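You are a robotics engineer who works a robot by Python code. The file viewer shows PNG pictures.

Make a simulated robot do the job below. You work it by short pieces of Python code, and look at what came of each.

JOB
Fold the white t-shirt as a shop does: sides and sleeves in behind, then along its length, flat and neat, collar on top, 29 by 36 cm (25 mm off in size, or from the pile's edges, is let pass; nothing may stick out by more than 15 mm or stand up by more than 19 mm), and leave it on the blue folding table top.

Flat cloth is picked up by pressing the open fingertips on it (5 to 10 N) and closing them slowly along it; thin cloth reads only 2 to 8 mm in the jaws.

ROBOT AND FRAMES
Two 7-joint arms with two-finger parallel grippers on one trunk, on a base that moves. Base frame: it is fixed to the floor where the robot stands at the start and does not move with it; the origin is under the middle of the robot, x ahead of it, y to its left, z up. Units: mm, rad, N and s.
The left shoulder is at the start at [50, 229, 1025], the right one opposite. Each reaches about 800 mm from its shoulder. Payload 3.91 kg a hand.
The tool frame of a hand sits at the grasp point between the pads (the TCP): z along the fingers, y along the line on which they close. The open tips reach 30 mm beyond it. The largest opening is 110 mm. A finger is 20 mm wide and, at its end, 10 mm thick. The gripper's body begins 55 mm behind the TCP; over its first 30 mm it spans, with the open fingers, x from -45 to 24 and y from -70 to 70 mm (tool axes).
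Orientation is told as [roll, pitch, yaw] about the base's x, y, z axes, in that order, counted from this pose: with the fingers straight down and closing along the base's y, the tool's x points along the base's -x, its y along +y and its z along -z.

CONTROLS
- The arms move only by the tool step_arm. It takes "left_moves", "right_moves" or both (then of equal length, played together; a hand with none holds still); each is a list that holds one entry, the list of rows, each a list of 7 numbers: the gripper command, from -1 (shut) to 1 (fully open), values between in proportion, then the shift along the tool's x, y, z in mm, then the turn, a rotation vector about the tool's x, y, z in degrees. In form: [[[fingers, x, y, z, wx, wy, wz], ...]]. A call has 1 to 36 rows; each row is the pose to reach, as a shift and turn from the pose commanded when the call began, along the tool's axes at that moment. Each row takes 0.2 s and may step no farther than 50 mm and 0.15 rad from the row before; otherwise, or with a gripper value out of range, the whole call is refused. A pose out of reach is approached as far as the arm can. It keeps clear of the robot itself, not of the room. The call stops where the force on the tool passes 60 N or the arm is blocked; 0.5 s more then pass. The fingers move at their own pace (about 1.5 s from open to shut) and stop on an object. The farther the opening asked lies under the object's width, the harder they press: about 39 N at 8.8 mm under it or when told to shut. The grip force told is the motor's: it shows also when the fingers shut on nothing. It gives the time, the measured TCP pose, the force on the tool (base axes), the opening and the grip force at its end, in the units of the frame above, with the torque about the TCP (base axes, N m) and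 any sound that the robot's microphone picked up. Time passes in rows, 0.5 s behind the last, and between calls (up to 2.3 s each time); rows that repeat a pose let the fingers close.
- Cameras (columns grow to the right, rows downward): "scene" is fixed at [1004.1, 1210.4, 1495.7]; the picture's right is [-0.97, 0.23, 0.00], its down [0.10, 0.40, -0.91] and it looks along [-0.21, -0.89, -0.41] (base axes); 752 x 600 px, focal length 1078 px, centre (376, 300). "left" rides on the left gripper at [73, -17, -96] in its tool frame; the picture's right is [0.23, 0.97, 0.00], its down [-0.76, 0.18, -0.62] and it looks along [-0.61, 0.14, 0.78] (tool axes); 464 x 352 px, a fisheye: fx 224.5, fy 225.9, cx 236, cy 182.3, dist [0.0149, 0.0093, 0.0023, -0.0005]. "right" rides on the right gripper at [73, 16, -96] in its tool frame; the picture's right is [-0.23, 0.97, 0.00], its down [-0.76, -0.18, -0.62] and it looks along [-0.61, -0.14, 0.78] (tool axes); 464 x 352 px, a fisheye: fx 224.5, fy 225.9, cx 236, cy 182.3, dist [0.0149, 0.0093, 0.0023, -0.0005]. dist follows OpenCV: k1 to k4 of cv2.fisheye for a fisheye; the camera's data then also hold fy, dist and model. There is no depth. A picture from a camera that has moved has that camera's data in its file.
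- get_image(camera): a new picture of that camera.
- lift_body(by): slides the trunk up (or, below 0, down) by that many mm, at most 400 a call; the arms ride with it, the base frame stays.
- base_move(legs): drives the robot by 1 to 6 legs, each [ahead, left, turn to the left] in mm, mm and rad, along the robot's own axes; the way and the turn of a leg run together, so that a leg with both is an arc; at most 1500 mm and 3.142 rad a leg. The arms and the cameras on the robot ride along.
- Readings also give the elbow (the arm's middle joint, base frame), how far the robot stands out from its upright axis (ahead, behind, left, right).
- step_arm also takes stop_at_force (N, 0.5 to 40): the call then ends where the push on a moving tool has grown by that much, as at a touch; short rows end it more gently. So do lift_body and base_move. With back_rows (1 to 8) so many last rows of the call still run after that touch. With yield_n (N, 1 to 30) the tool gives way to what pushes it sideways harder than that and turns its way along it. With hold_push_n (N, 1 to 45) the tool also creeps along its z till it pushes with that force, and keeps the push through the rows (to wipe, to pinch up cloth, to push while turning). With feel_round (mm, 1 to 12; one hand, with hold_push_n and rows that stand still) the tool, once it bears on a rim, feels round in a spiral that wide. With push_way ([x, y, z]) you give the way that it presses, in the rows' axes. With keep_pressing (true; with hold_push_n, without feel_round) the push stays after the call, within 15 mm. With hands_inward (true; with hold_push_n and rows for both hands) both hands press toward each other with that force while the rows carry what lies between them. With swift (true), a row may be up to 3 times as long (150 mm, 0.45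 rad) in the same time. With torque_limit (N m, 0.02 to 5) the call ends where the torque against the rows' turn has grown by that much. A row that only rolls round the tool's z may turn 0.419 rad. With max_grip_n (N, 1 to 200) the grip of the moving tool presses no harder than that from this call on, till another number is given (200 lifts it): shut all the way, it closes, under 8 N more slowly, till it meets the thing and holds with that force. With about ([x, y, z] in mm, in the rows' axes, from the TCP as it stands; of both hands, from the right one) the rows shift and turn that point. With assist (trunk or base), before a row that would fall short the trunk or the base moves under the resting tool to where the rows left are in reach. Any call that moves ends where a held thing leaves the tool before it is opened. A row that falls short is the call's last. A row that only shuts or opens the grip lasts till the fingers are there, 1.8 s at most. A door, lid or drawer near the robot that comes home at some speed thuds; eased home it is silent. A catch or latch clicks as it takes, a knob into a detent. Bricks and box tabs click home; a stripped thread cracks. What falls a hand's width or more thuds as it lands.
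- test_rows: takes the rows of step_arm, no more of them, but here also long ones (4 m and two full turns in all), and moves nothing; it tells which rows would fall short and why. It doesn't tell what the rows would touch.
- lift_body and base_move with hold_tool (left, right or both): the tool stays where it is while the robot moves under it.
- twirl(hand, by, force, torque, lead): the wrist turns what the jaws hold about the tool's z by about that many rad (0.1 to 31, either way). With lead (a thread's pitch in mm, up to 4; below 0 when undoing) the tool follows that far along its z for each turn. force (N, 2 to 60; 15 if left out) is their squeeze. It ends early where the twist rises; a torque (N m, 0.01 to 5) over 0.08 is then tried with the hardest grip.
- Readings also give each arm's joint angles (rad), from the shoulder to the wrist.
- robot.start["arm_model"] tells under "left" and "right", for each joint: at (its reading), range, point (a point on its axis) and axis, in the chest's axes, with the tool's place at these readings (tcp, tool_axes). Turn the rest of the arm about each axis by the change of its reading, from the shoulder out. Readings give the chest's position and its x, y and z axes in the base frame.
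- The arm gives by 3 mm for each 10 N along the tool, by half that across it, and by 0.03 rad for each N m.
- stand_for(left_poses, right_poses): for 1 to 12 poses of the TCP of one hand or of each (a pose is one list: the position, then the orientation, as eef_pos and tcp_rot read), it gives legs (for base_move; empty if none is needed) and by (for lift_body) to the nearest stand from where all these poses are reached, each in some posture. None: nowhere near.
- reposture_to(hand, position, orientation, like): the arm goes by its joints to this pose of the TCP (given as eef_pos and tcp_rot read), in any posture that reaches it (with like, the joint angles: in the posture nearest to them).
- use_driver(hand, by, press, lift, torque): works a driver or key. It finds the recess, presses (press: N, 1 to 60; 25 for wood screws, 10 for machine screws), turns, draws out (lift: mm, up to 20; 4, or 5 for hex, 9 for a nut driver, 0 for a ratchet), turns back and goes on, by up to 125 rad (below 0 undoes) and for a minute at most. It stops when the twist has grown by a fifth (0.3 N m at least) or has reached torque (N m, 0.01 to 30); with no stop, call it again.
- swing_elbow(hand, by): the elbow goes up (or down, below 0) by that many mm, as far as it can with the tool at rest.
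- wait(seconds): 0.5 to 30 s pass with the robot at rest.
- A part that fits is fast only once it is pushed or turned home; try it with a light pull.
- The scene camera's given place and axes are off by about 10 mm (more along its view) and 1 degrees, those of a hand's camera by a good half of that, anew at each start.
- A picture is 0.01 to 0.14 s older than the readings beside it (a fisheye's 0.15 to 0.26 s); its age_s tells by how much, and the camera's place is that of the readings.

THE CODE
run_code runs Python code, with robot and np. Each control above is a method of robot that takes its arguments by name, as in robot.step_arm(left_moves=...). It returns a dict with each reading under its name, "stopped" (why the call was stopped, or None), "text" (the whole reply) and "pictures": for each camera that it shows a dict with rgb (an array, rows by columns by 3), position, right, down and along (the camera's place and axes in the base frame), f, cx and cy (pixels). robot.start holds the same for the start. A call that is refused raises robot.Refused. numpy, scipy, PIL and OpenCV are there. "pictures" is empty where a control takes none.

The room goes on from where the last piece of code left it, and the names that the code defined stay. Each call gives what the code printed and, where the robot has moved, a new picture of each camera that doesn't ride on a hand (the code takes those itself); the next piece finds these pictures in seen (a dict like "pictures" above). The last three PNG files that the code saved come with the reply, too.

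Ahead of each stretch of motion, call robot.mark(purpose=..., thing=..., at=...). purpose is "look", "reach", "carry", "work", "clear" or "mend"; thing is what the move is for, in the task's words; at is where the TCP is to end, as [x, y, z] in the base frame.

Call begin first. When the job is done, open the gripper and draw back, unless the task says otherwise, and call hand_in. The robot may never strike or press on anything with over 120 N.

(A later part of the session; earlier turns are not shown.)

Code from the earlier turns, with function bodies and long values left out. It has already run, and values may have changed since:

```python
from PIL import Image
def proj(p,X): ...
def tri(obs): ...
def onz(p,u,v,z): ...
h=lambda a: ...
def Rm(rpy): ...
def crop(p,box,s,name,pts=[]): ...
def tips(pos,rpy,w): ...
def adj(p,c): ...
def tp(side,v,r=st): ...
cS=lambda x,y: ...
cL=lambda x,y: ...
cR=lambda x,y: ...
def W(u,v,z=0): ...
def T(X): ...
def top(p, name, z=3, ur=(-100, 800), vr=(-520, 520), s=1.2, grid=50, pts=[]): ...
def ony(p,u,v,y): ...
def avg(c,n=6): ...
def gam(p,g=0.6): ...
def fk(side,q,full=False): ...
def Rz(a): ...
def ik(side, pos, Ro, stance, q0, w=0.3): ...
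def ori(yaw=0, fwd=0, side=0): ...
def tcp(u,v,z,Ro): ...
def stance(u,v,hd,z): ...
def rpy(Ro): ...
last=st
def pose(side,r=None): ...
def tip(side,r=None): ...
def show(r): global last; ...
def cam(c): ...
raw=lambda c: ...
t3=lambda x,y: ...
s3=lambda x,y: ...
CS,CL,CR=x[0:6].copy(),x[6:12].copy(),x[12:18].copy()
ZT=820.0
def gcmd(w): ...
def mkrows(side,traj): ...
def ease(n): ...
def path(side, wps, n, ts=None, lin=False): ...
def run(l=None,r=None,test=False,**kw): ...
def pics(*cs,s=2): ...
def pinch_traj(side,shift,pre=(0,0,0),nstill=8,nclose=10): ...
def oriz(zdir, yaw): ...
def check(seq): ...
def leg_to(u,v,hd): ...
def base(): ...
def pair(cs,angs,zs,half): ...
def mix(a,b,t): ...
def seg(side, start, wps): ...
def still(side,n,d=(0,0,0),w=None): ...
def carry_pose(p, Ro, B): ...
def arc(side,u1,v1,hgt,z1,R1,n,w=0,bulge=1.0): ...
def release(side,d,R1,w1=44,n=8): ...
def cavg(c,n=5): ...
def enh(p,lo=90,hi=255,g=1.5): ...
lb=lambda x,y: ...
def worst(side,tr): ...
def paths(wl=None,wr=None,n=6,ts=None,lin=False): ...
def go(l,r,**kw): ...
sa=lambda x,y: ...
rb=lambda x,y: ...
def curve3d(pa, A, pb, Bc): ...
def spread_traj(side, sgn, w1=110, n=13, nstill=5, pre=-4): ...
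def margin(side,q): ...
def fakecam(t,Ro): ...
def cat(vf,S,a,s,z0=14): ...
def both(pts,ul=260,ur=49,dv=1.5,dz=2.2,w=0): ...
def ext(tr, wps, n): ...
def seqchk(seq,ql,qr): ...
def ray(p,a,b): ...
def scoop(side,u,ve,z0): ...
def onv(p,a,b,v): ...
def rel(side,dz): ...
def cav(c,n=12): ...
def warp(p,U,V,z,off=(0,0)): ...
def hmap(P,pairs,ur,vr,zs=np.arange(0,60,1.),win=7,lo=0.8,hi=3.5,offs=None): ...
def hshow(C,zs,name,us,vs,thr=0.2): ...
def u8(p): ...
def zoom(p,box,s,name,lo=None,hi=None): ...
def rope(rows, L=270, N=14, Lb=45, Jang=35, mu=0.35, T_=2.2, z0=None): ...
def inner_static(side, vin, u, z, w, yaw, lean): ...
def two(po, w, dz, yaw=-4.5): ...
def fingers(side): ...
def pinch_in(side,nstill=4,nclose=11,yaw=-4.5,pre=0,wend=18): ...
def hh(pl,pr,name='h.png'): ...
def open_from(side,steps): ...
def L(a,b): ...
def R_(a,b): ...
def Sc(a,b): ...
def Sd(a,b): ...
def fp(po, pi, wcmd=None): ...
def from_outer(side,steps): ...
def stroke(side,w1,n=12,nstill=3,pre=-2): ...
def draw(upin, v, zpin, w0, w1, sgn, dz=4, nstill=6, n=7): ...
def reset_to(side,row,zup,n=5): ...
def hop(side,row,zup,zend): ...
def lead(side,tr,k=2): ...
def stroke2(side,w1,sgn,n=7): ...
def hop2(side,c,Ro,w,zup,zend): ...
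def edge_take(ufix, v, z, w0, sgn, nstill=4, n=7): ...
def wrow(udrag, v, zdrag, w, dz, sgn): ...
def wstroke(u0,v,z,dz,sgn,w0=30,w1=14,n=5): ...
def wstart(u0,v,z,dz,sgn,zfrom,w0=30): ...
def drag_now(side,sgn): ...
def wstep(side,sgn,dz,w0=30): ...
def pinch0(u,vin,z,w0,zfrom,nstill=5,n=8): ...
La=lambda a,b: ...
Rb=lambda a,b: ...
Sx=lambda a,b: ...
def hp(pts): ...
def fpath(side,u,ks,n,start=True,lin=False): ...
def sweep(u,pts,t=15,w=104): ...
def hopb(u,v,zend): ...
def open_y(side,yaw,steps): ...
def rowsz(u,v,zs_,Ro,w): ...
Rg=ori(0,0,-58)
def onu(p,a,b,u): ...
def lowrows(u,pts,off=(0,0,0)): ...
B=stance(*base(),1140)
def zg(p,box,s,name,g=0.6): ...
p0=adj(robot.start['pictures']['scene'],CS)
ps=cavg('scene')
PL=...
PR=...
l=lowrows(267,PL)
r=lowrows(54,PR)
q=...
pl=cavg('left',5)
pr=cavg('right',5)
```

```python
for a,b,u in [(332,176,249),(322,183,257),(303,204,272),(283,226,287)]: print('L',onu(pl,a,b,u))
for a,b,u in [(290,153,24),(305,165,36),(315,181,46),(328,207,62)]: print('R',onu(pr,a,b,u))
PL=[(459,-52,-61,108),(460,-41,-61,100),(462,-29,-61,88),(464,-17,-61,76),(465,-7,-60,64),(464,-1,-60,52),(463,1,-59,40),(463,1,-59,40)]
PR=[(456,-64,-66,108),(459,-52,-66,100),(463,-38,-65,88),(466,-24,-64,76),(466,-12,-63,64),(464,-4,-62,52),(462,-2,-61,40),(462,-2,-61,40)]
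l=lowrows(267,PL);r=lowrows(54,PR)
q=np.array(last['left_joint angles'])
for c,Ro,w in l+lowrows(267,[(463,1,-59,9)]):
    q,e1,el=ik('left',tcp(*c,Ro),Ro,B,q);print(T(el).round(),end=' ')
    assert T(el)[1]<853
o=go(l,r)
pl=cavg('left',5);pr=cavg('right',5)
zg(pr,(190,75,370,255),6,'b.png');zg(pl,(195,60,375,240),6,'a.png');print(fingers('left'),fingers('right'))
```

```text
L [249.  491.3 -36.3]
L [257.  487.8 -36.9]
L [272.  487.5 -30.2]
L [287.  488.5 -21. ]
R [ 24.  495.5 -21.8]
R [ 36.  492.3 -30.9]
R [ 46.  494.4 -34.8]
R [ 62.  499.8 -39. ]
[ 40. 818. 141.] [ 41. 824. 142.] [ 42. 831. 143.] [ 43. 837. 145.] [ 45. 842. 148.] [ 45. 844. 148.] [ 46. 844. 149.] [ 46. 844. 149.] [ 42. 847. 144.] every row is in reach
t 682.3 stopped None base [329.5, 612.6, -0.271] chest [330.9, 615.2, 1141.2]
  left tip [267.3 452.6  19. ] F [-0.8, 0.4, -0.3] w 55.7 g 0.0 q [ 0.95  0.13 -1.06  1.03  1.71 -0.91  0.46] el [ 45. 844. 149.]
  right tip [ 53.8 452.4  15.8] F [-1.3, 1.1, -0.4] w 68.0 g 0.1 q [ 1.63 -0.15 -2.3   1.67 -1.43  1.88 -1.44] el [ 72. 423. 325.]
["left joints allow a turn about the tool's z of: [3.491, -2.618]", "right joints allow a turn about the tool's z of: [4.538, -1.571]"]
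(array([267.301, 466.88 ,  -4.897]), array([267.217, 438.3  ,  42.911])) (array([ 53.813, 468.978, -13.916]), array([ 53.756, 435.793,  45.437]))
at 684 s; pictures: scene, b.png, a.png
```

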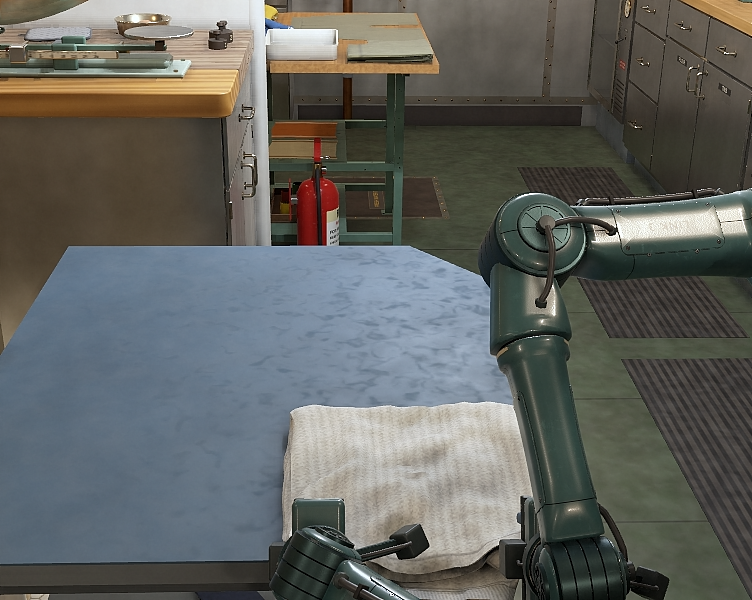

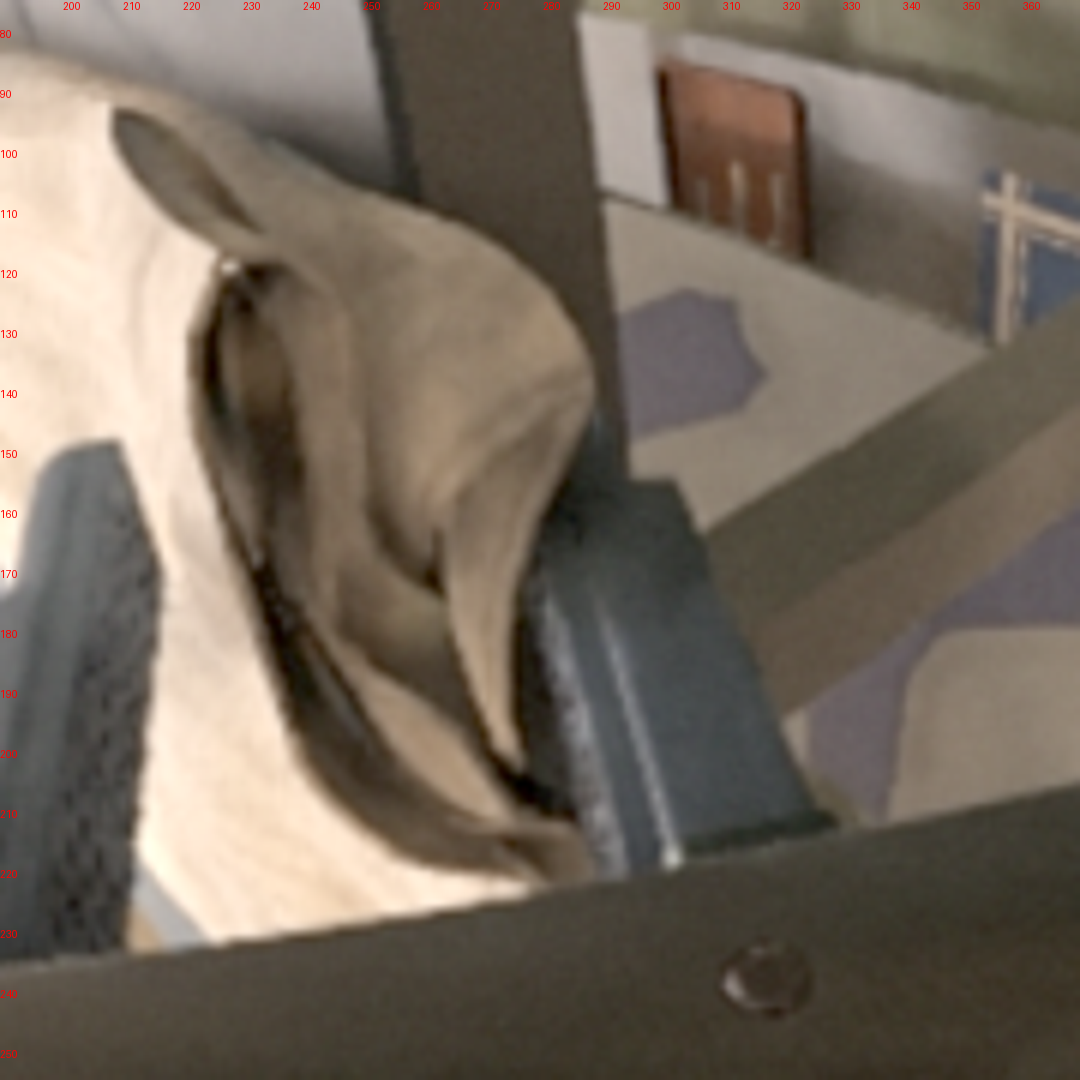

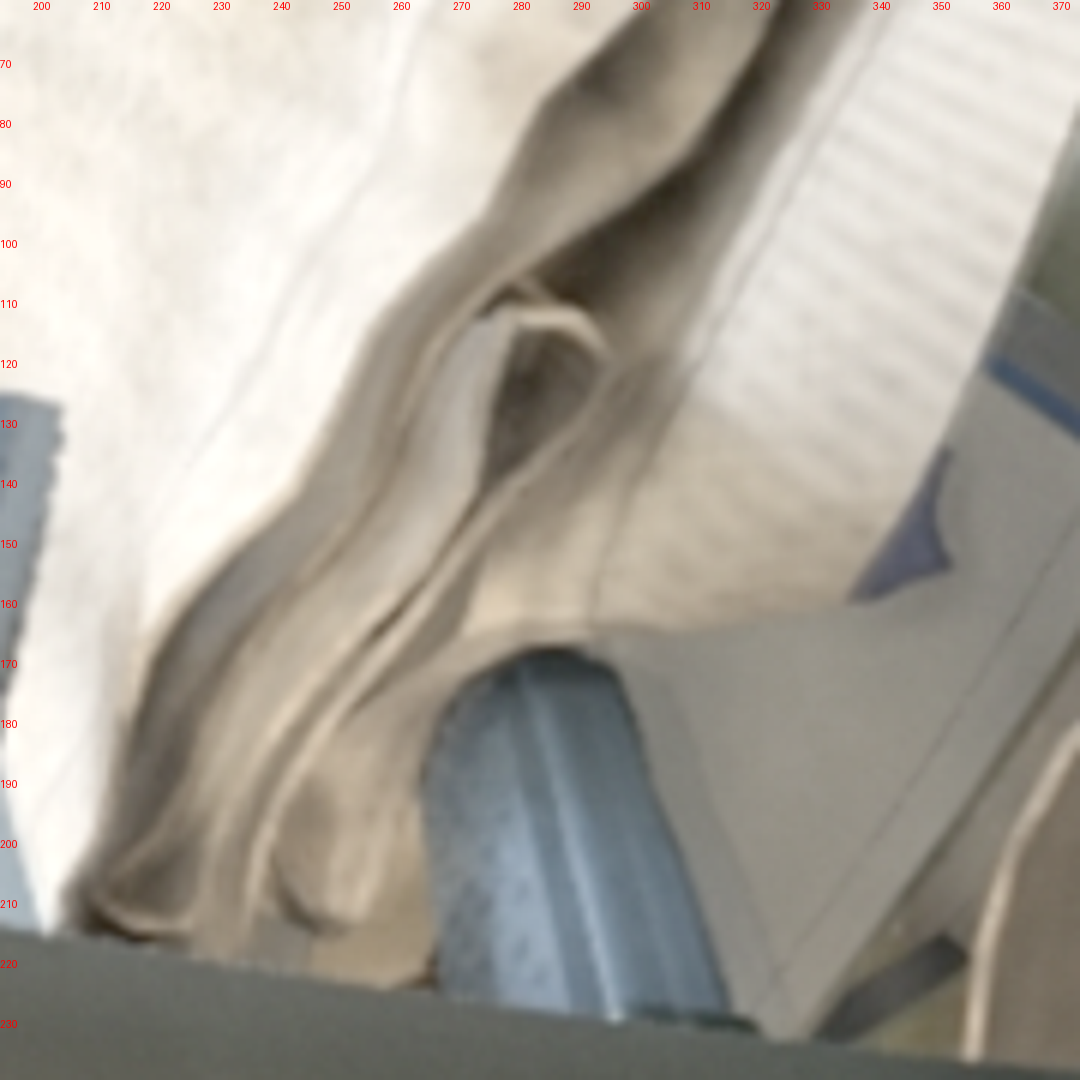

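```python
pl=cavg('left',5);pr=cavg('right',5)
def intool(side,p,a,b,x=None,y=None):
    p0_,Ra=pose(side);o_,d_=ray(p,a,b);c=Ra.T@(o_-p0_);d=Ra.T@d_
    k=(x-c[0])/d[0] if x is not None else (y-c[1])/d[1]
    q=c+k*d;return (round(q[0],1),round(q[1],1),'depth',round(30-q[2],1))
print('L shoulder',intool('left',pl,276,172,x=10),intool('left',pl,264,190,x=-10),intool('left',pl,276,172,y=19))
print('L hem front',intool('left',pl,232,152,x=10),intool('left',pl,217,172,x=-10))
print('R shoulder',intool('right',pr,279,160,x=10),intool('right',pr,274,195,x=-10))
print('R hem front',intool('right',pr,226,165,x=10),intool('right',pr,238,198,x=-10))
hh(pl,pr);zg(pl,(180,100,320,240),7,'a.png');zg(pr,(180,100,320,240),7,'b.png')
```

```text
L shoulder (np.float64(10.0), np.float64(21.0), 'depth', np.float64(35.1)) (np.float64(-10.0), np.float64(21.7), 'depth', np.float64(26.8)) (np.float64(13.4), np.float64(19.0), 'depth', np.float64(40.2))
L hem front (np.float64(10.0), np.float64(-2.9), 'depth', np.float64(24.7)) (np.float64(-10.0), np.float64(-7.9), 'depth', np.float64(18.1))
R shoulder (np.float64(10.0), np.float64(22.1), 'depth', np.float64(30.4)) (np.float64(-10.0), np.float64(16.3), 'depth', np.float64(34.8))
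R hem front (np.float64(10.0), np.float64(-6.9), 'depth', np.float64(25.4)) (np.float64(-10.0), np.float64(-4.8), 'depth', np.float64(31.9))
at 684 s; pictures: h.png, a.png, b.png
```

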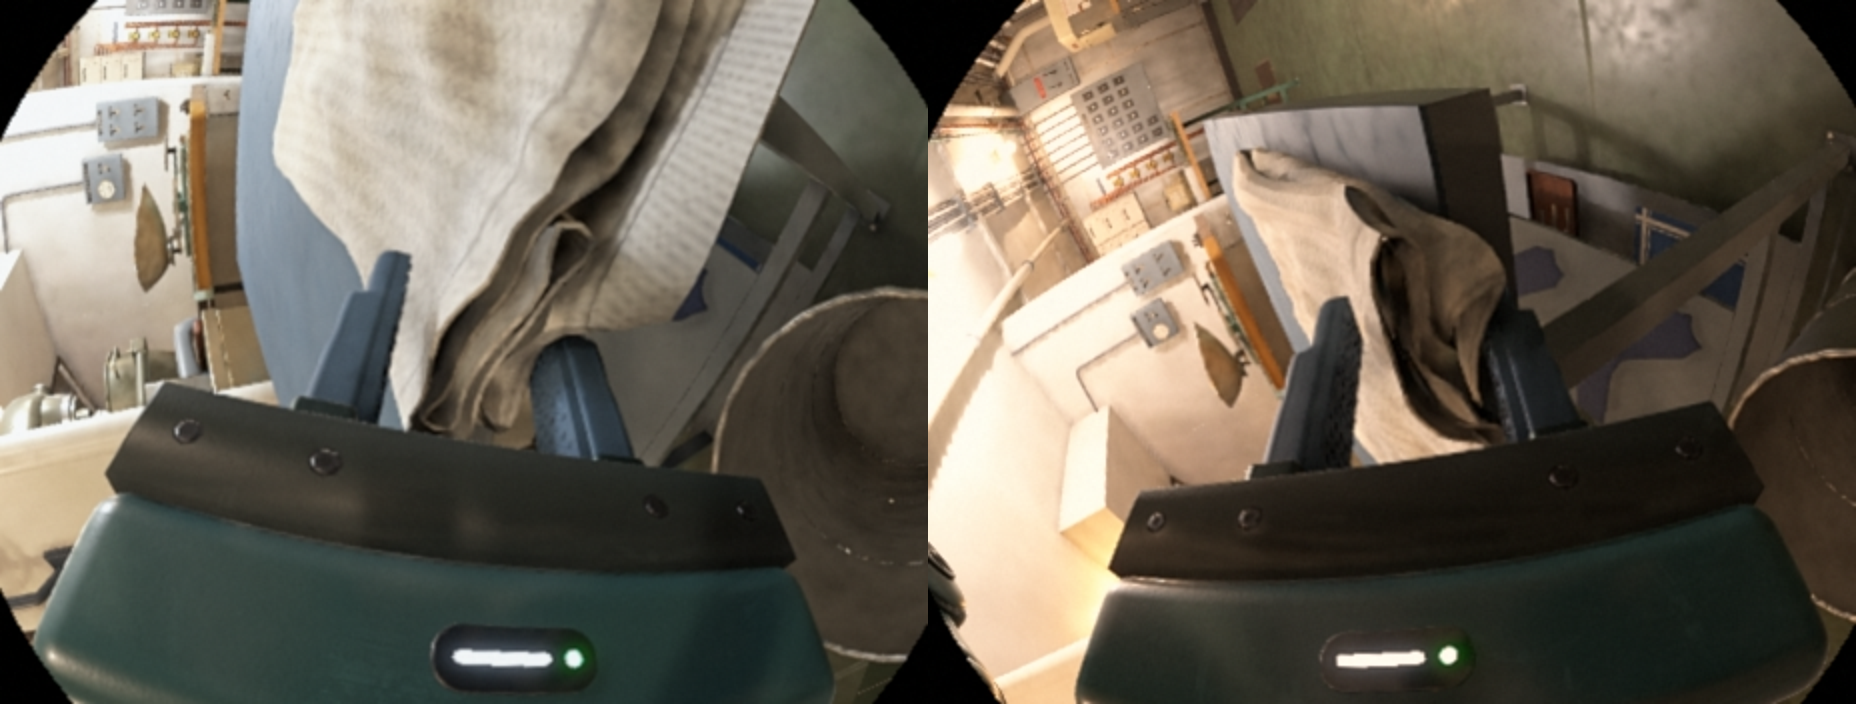

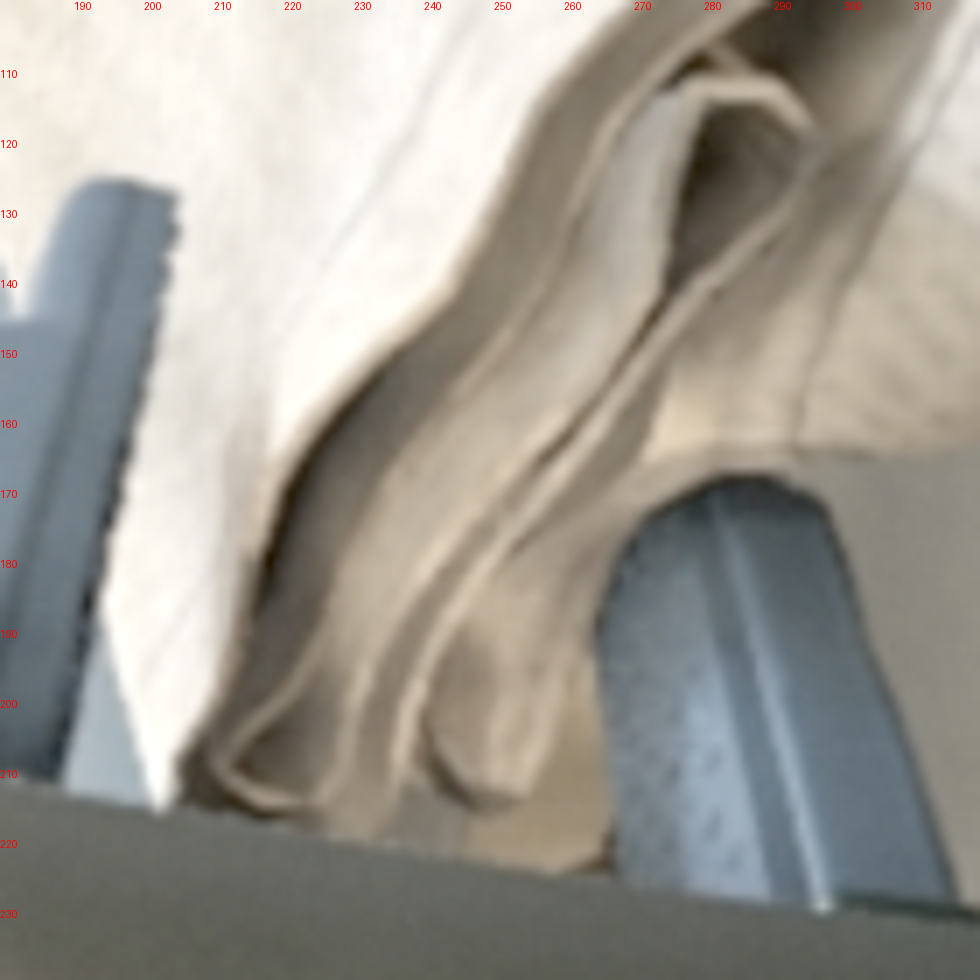

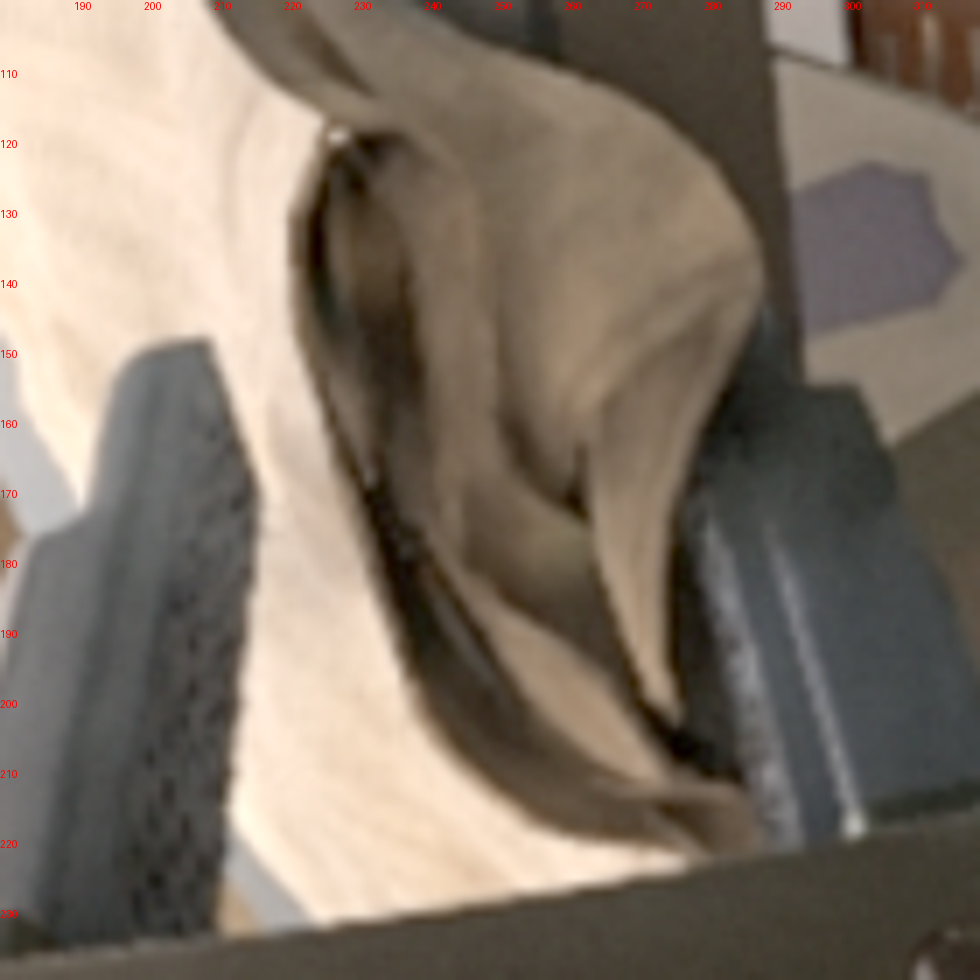

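```python
PL=[(464,2,-58,40),(466,3,-57,40),(468,3,-56,38),(468,3,-55,32),(468,3,-55,26),(468,3,-55,20),(468,3,-55,14)]+[(468,3,-55,11,0)]*5
PR=[(465,-1,-60,40),(470,0,-59,40),(474,0,-58,38),(474,0,-57,32),(474,0,-56,26),(474,0,-55,20),(474,0,-55,14)]+[(474,0,-55,11,0)]*5
l=lowrows(267,PL);r=lowrows(54,PR)
q=np.array(last['left_joint angles'])
for c,Ro,w in l:
    q,e1,el=ik('left',tcp(*c,Ro),Ro,B,q);print(T(el).round(),end=' ')
    assert T(el)[1]<853
o=go(l,r)
pl=cavg('left',5);pr=cavg('right',5)
hh(pl,pr);zg(pl,(180,70,340,240),6,'a.png');zg(pr,(170,80,330,250),6,'b.png')
```

```text
[ 47. 844. 151.] [ 48. 846. 153.] [ 49. 847. 155.] [ 50. 847. 156.] [ 50. 848. 155.] [ 49. 849. 154.] [ 48. 849. 153.] [ 48. 850. 153.] [ 48. 850. 153.] [ 48. 850. 153.] [ 48. 850. 153.] [ 48. 850. 153.] every row is in reach
t 686.3 stopped None base [329.5, 612.6, -0.271] chest [330.3, 615.5, 1141.1]
  left tip [267.2 463.5  13.3] F [-0.9, -0.8, 9.3] w 8.7 g 22.8 q [ 0.98  0.16 -1.11  1.04  1.71 -0.91  0.51] el [ 50. 852. 156.]
  right tip [ 53.1 471.2   5.5] F [-0.9, 1.3, 3.0] w 7.8 g 25.4 q [ 1.63 -0.15 -2.27  1.65 -1.43  1.82 -1.44] el [ 71. 424. 325.]
["left joints allow a turn about the tool's z of: [3.491, -2.443]", "right joints allow a turn about the tool's z of: [4.538, -1.571]"]
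at 687 s; pictures: scene, h.png, a.png, b.png
```

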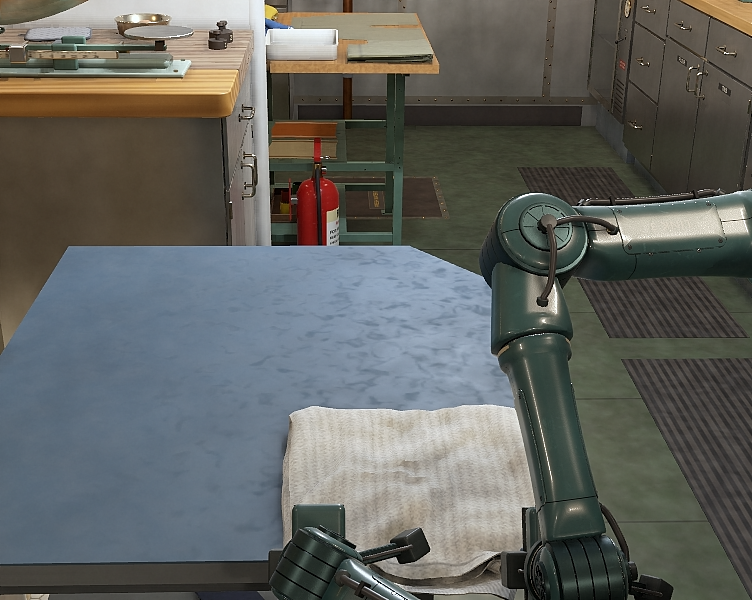

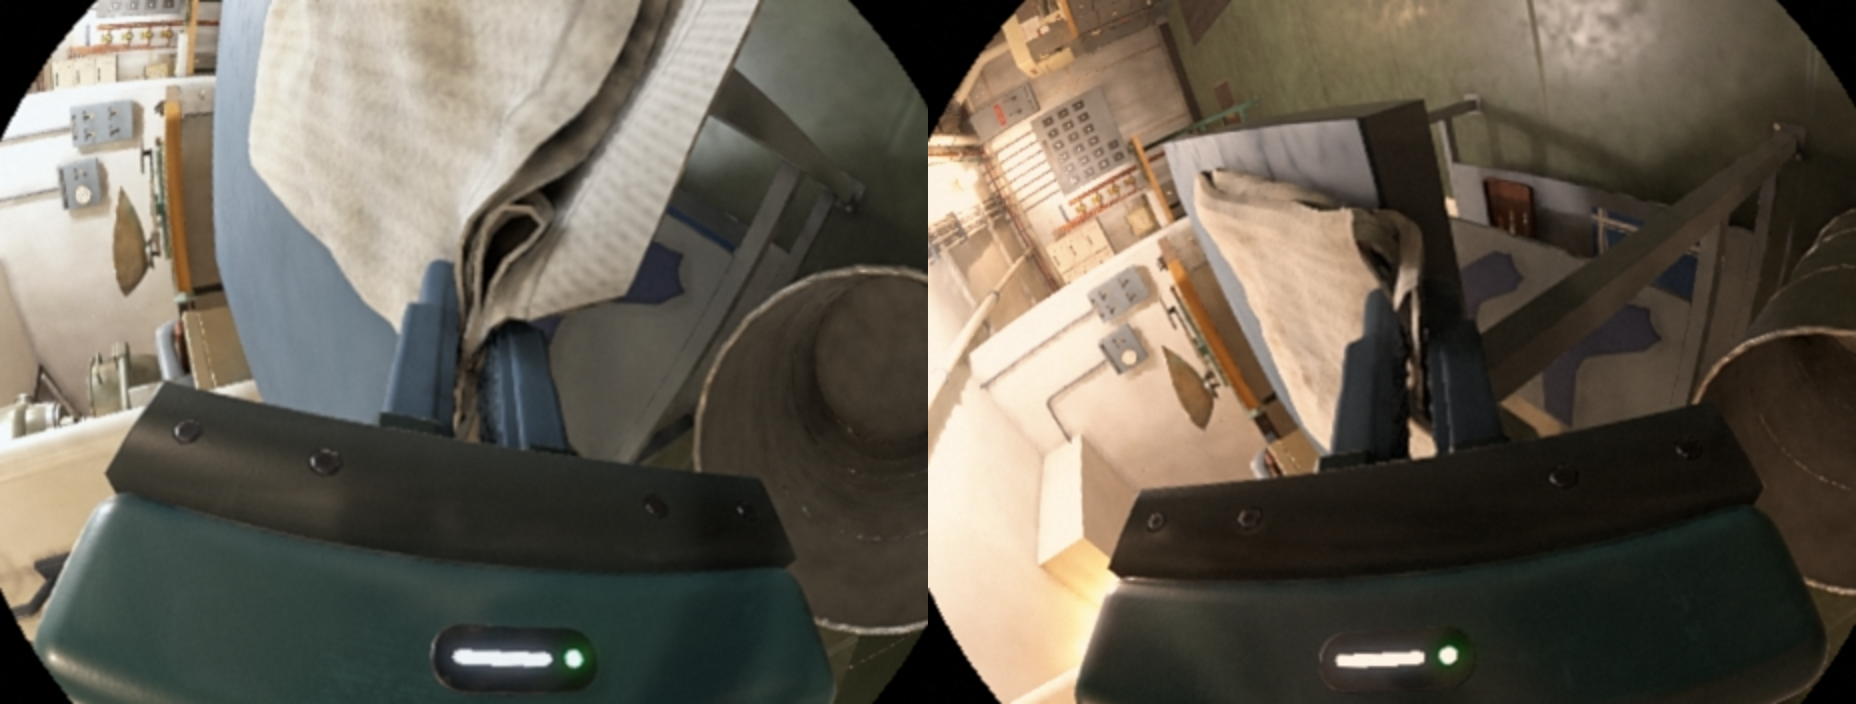

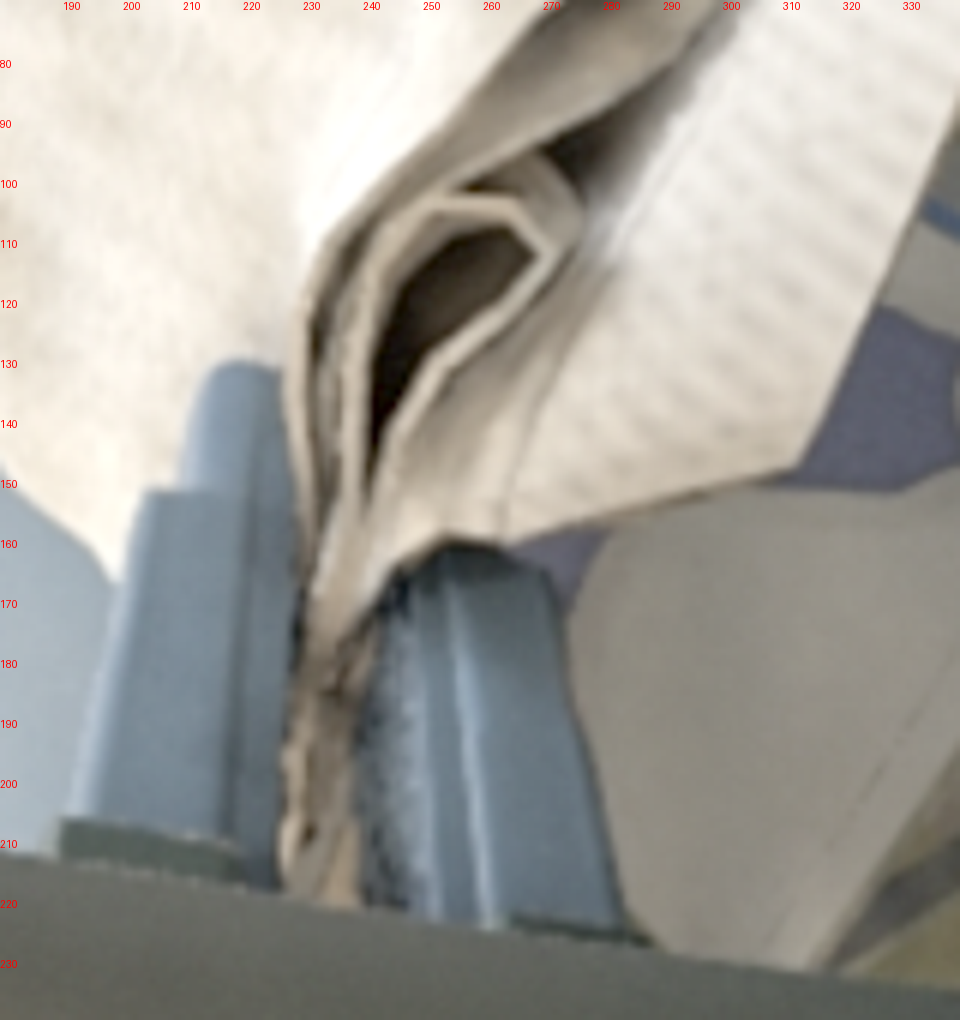

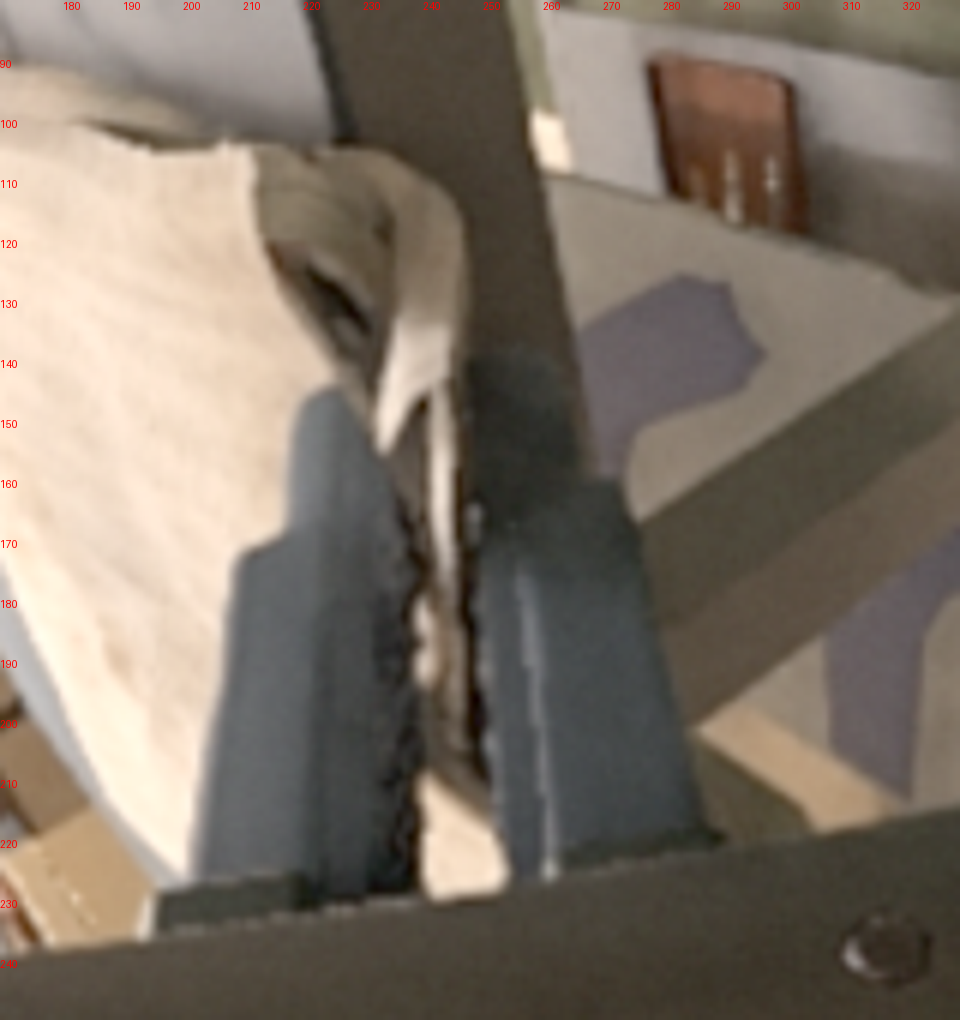

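```python
pts=[(467,45,-46),(474,110,-32),(492,190,-19),(515,268,-9),(532,318,-4)]
wl,wr=both(pts,ul=267,ur=54,dv=2.5,dz=2.2)
l,r=paths(wl,wr,n=16)
l=[(c+np.array([0,-1.5,5.5])*min(1,(i+1)/3),Ro,w) for i,(c,Ro,w) in enumerate(l)]
q=np.array(last['left_joint angles']);els=[]
for c,Ro,w in l:
    q,e1,el=ik('left',tcp(*c,Ro),Ro,B,q);els.append(T(el).round())
print(np.array(els)[::2]);assert max(e[1] for e in els)<856
robot.mark(purpose="carry",thing="white t-shirt: turn the packet over, collar on top",at=tcp(*l[-1][0],l[-1][1]).tolist())
o=go(l,r)
ps=cavg('scene');pl=cavg('left');pr=cavg('right')
hh(pl,pr);Image.fromarray(ps['rgb']).resize((1504,1200),Image.BICUBIC).save('s.png')
```

```text
[[ 55. 853. 165.]
 [ 70. 850. 195.]
 [ 85. 840. 233.]
 [ 94. 821. 279.]
 [ 96. 800. 325.]
 [ 89. 778. 366.]
 [ 77. 755. 400.]
 [ 63. 735. 423.]]
every row is in reach
t 690.5 stopped None base [329.5, 612.6, -0.271] chest [331.5, 615.1, 1141.3]
  left tip [269.8 524.2 320.9] F [-0.5, 0.5, -0.5] w 7.3 g 22.0 q [ 1.96 -0.38 -1.33  0.19  1.6  -1.92  0.68] el [ 38. 690. 432.]
  right tip [ 55.9 531.7 315.2] F [-0.5, 0.6, -1.2] w 7.3 g 23.9 q [ 2.18  0.43 -1.53  1.85 -0.96  1.75 -1.72] el [ -4. 255. 487.]
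["left joints allow a turn about the tool's z of: [3.665, -2.269]", "right joints allow a turn about the tool's z of: [1.222, -1.396]"]
at 693 s; pictures: scene, h.png, s.png
```

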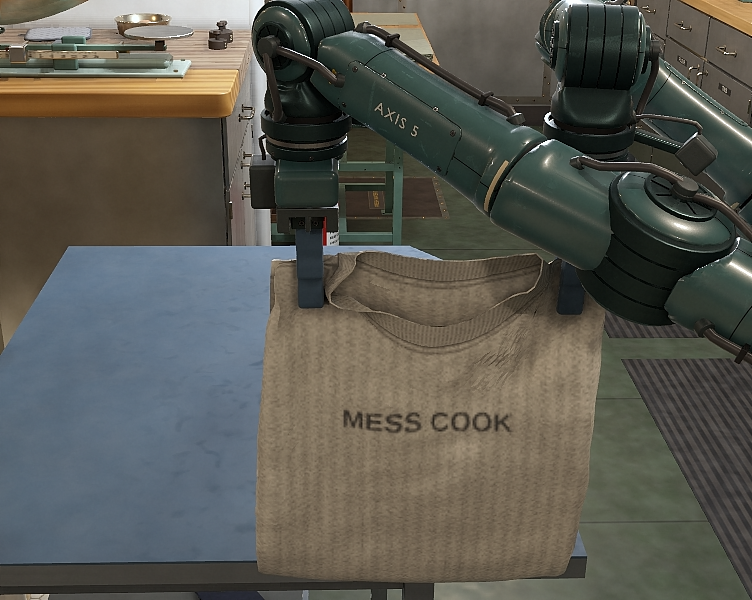

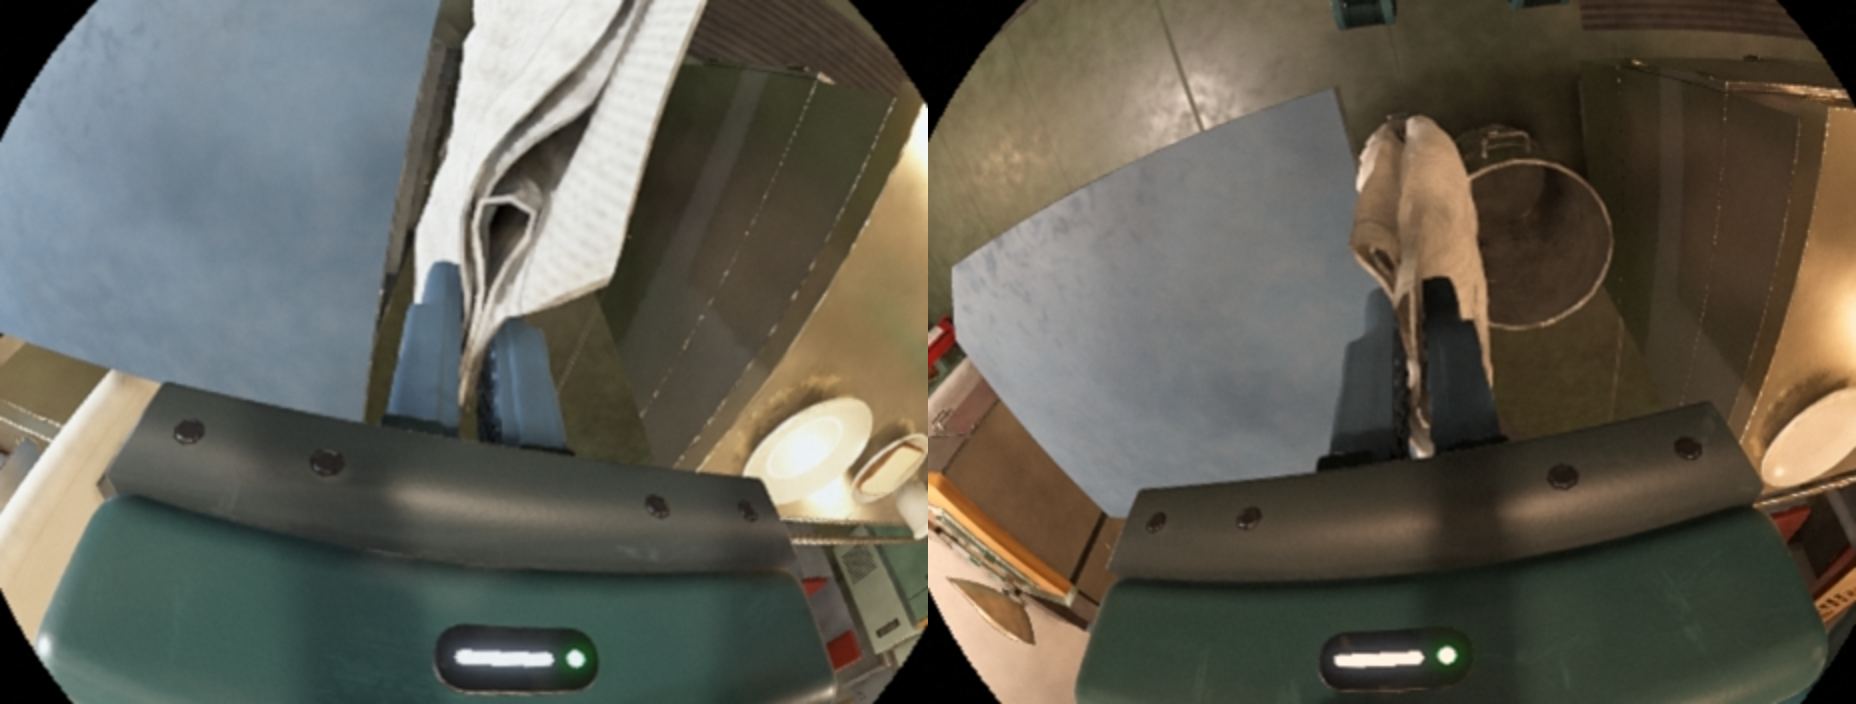

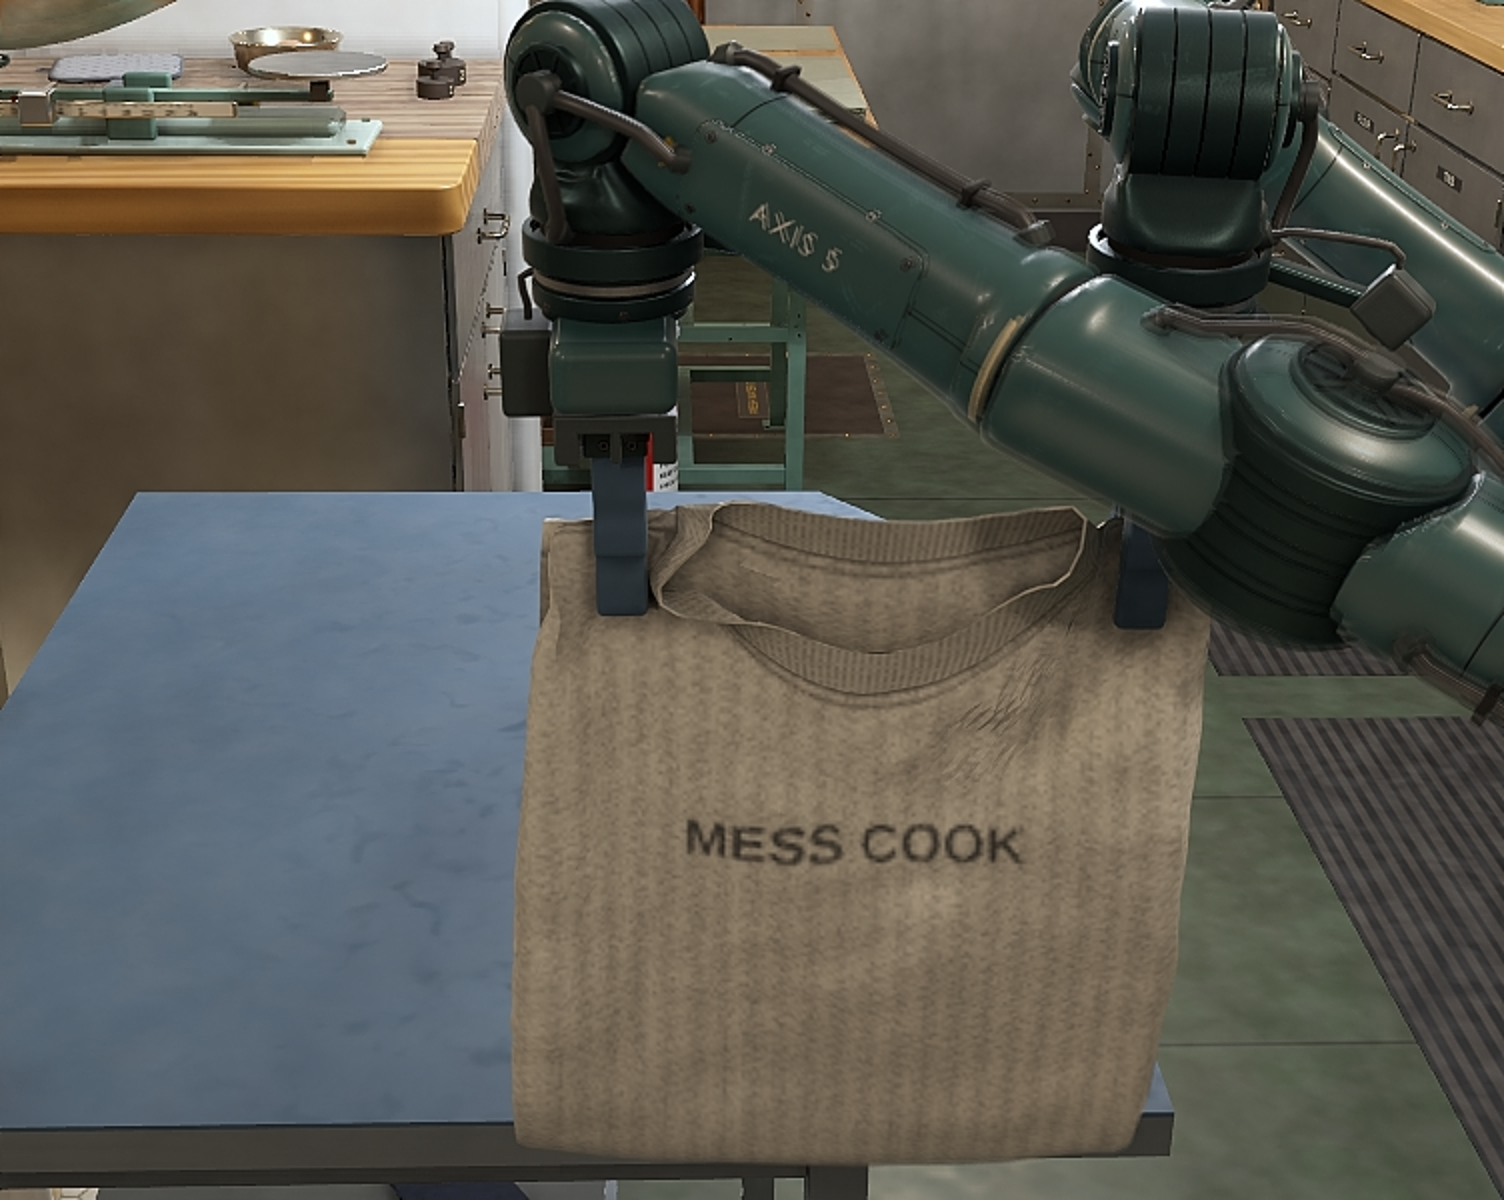

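```python
ps=cavg('scene')
for a,b in [(270,574),(330,578),(430,582),(540,578),(257,520),(260,400),(271,300),(590,470),(602,330),(358,252),(541,253),(440,261)]:
    print((a,b),[tuple(float(x) for x in onv(ps,a,b,v)[[0,2]]) for v in (505,520,535)])
for z in (30,60): print([T(onz(pr,a,b,ZT+z)).round() for a,b in [(236,58),(215,90),(262,68)]],[T(onz(pl,a,b,ZT+z)).round() for a,b in [(211,110),(222,70)]])
```

```text
(270, 574) [(313.6, 30.9), (312.5, 42.7), (311.3, 54.4)]
(330, 578) [(256.8, 24.8), (256.7, 36.7), (256.5, 48.5)]
(430, 582) [(161.0, 17.6), (162.6, 29.6), (164.2, 41.7)]
(540, 578) [(54.9, 19.7), (58.4, 31.7), (62.0, 43.7)]
(257, 520) [(323.5, 92.8), (322.2, 103.4), (320.9, 114.1)]
(260, 400) [(316.0, 219.4), (314.8, 227.8), (313.6, 236.2)]
(271, 300) [(303.2, 315.3), (302.2, 322.0), (301.2, 328.6)]
(590, 470) [(17.0, 141.3), (21.2, 151.1), (25.4, 160.9)]
(602, 330) [(19.0, 283.7), (23.2, 290.9), (27.3, 298.2)]
(358, 252) [(229.9, 358.0), (230.2, 363.9), (230.6, 369.8)]
(541, 253) [(77.0, 355.7), (80.1, 361.6), (83.2, 367.5)]
(440, 261) [(161.4, 349.3), (163.0, 355.4), (164.6, 361.4)]
[array([ 33., 516.,  30.]), array([ 83., 463.,  30.]), array([ 60., 557.,  30.])] [array([361., 482.,  30.]), array([278., 486.,  30.])]
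[array([ 29., 519.,  60.]), array([ 75., 470.,  60.]), array([ 54., 557.,  60.])] [array([349., 484.,  60.]), array([272., 488.,  60.])]
at 693 s; pictures: none, as the robot has not moved
```

```python
ql=np.array(last['left_joint angles']);qr=np.array(last['right_joint angles'])
for du in (0,20):
  print('du',du)
  seqchk([((-276,606,-3,1141),(267,54,528,228,-3)),((-235,190,-9,1141),(267+du,54+du,218,228,-3)),((-195,80,-15,1141),(267+du,54+du,218,228,-3))]+[((-195,80,-15,1141),(267+du,54+du,v,z,t)) for v,z,t in [(150,170,15),(90,100,35),(45,16,50),(-10,35,42),(0,125,3)]],ql,qr)
```

```text
du 0
(-276, 606, -3) (528, 228, -3) [ 1.73 -0.1  -1.36  0.8   1.58 -1.78  0.97] 0.0 [ 85. 767. 374.] | [ 2.05  0.46 -1.63  2.02 -1.12  1.58 -1.66] 0.0 [ 11. 242. 451.]
(-235, 190, -9) (218, 228, -3) [ 1.67  0.48 -1.31  1.51  1.67 -1.83  1.22] 0.0 [148. 490. 355.] | [ 2.07  0.01 -1.57  1.81 -1.08  1.52 -1.53] 0.0 [ 50. -70. 470.]
(-195, 80, -15) (218, 228, -3) [ 1.65  1.01 -1.24  1.93  1.77 -1.87  1.22] 0.0 [151. 486. 341.] | [ 2.26 -0.35 -1.57  1.56 -0.91  1.35 -1.57] 17.0 [ 38. -90. 502.]
(-195, 80, -15) (150, 170, 15) [ 1.65  0.64 -1.47  1.81  1.63 -1.96  1.43] 0.0 [207. 385. 343.] | [ 2.11 -0.04 -1.71  2.   -1.15  0.96 -1.47] 0.0 [  60. -192.  477.]
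(-195, 80, -15) (90, 100, 35) [ 1.66  0.21 -1.83  1.45  1.63 -1.96  1.47] 0.0 [220. 254. 344.] | [ 1.83  0.35 -1.95  2.29 -1.63  0.59 -1.47] 0.0 [  50. -316.  390.]
(-195, 80, -15) (45, 16, 50) [ 1.49 -0.21 -2.12  0.89  1.65 -1.96  1.32] 0.0 [180. 134. 286.] | [ 1.52  0.63 -2.16  2.21 -1.61  0.27 -2.04] 0.0 [   1. -385.  297.]
(-195, 80, -15) (-10, 35, 42) [ 1.52 -0.3  -2.05  0.75  1.67 -1.92  1.27] 0.0 [164. 108. 296.] | [ 1.66  0.78 -2.17  2.29 -1.49  0.45 -2.14] 0.0 [ -34. -413.  331.]
(-195, 80, -15) (0, 125, 3) [ 1.71  0.31 -1.68  1.54  1.7  -1.56  1.48] 0.0 [221. 285. 361.] | [ 2.16  0.25 -1.96  2.26 -1.22  1.01 -1.6 ] 0.0 [  28. -276.  485.]
du 20
(-276, 606, -3) (528, 228, -3) [ 1.73 -0.1  -1.36  0.8   1.58 -1.78  0.97] 0.0 [ 85. 767. 374.] | [ 2.05  0.46 -1.63  2.02 -1.12  1.58 -1.66] 0.0 [ 11. 242. 451.]
(-235, 190, -9) (218, 228, -3) [ 1.68  0.45 -1.32  1.42  1.64 -1.83  1.15] 0.0 [150. 481. 356.] | [ 2.05  0.01 -1.58  1.75 -1.1   1.54 -1.58] 0.0 [ 53. -70. 465.]
(-195, 80, -15) (218, 228, -3) [ 1.65  0.98 -1.26  1.85  1.74 -1.87  1.17] 0.0 [157. 479. 342.] | [ 2.2  -0.35 -1.57  1.51 -0.96  1.39 -1.6 ] 18.0 [ 48. -92. 489.]
(-195, 80, -15) (150, 170, 15) [ 1.64  0.63 -1.47  1.73  1.6  -1.96  1.36] 0.0 [208. 380. 342.] | [ 2.04 -0.03 -1.7   1.94 -1.18  1.03 -1.52] 0.0 [  69. -198.  459.]
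(-195, 80, -15) (90, 100, 35) [ 1.66  0.2  -1.83  1.37  1.6  -1.96  1.4 ] 0.0 [220. 250. 342.] | [ 1.77  0.37 -1.9   2.22 -1.56  0.64 -1.59] 0.0 [  51. -321.  375.]
(-195, 80, -15) (45, 16, 50) [ 1.47 -0.23 -2.13  0.77  1.61 -1.96  1.23] 0.0 [175. 127. 279.] | [ 1.41  0.66 -2.01  2.15 -1.5   0.39 -2.18] 0.0 [  -9. -389.  272.]
(-195, 80, -15) (-10, 35, 42) [ 1.49 -0.34 -2.07  0.6   1.64 -1.92  1.16] 0.0 [156.  98. 287.] | [ 1.55  0.79 -2.02  2.23 -1.44  0.56 -2.2 ] 0.0 [ -37. -415.  307.]
(-195, 80, -15) (0, 125, 3) [ 1.69  0.3  -1.67  1.47  1.69 -1.58  1.42] 0.0 [221. 282. 356.] | [ 2.07  0.27 -1.9   2.19 -1.26  1.11 -1.63] 0.0 [  38. -287.  460.]
at 693 s; pictures: none, as the robot has not moved
```

```python
seqchk([((-276,606,-3,1141),(267,54,522,228,5)),((-197,92,-15,1141),(279,66,212,228,5)),((-197,92,-15,1141),(279,66,45,16,50)),((-197,92,-15,1141),(279,66,-10,35,42))],ql,qr)
wl,wr=both([(527,275,-1),(522,228,5)],ul=267,ur=54,dv=2.5,dz=2.2)
l,r=paths(wl,wr,n=7)
robot.mark(purpose="carry",thing="white t-shirt: lay it on the table top, collar on top",at=tcp(279,45,18,ori(0,0,50)).tolist())
o=go(l,r)
b=base();o=robot.base_move(legs=[leg_to(b[0]+12,b[1]-310,b[2])]);show(o);print(base())
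ps=cavg('scene');pl=cavg('left');pr=cavg('right')
hh(pl,pr);Image.fromarray(ps['rgb']).resize((1504,1200),Image.BICUBIC).save('s.png')
```

```text
(-276, 606, -3) (522, 228, 5) [ 1.77 -0.26 -1.43  0.57  1.54 -1.85  0.88] 0.0 [ 69. 720. 383.] | [ 2.01  0.58 -1.59  2.08 -1.13  1.5  -1.7 ] 0.0 [ -2. 208. 435.]
(-197, 92, -15) (212, 228, 5) [ 1.72  0.86 -1.36  1.83  1.73 -1.94  1.26] 0.0 [174. 460. 358.] | [ 2.08 -0.28 -1.5   1.61 -1.09  1.39 -1.51] 0.0 [  65. -107.  465.]
(-197, 92, -15) (45, 16, 50) [ 1.46 -0.28 -2.16  0.72  1.64 -1.96  1.22] 0.0 [165. 127. 278.] | [ 1.29  0.75 -1.88  2.17 -1.54  0.5  -2.22] 0.0 [ -38. -391.  247.]
(-197, 92, -15) (-10, 35, 42) [ 1.45 -0.35 -1.96  0.58  1.52 -1.96  1.17] 3.4 [151. 107. 279.] | [ 1.41  0.88 -1.87  2.25 -1.48  0.67 -2.23] 0.0 [ -65. -415.  281.]
every row is in reach
t 694.8 stopped None base [329.5, 612.6, -0.271] chest [331.0, 614.7, 1140.8]
  left tip [267.  518.3 230. ] F [-0.8, 0.4, -0.7] w 7.3 g 21.4 q [ 1.78 -0.29 -1.41  0.52  1.52 -1.86  0.87] el [ 66. 713. 383.]
  right tip [ 53.4 524.3 225.4] F [-1.0, 0.7, -0.7] w 7.3 g 23.6 q [ 2.01  0.59 -1.6   2.09 -1.13  1.49 -1.69] el [ -0. 209. 434.]
["left joints allow a turn about the tool's z of: [3.84, -2.094]", "right joints allow a turn about the tool's z of: [5.411, -1.396]"]
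t 698.5 stopped None base [275.5, 311.9, -0.267] chest [278.0, 312.7, 1140.8]
  left tip [279.6 211.4 230.3] F [-0.6, 0.6, -0.3] w 7.3 g 21.4 q [ 1.78 -0.29 -1.41  0.53  1.52 -1.86  0.87] el [ 79. 406. 383.]
  right tip [ 66.6 217.2 225.6] F [-0.8, 0.9, -0.7] w 7.3 g 23.2 q [ 2.01  0.59 -1.6   2.09 -1.13  1.49 -1.69] el [ 12. -98. 434.]
[-263.7  300.8   -2.9]
at 701 s; pictures: scene, h.png, s.png
```

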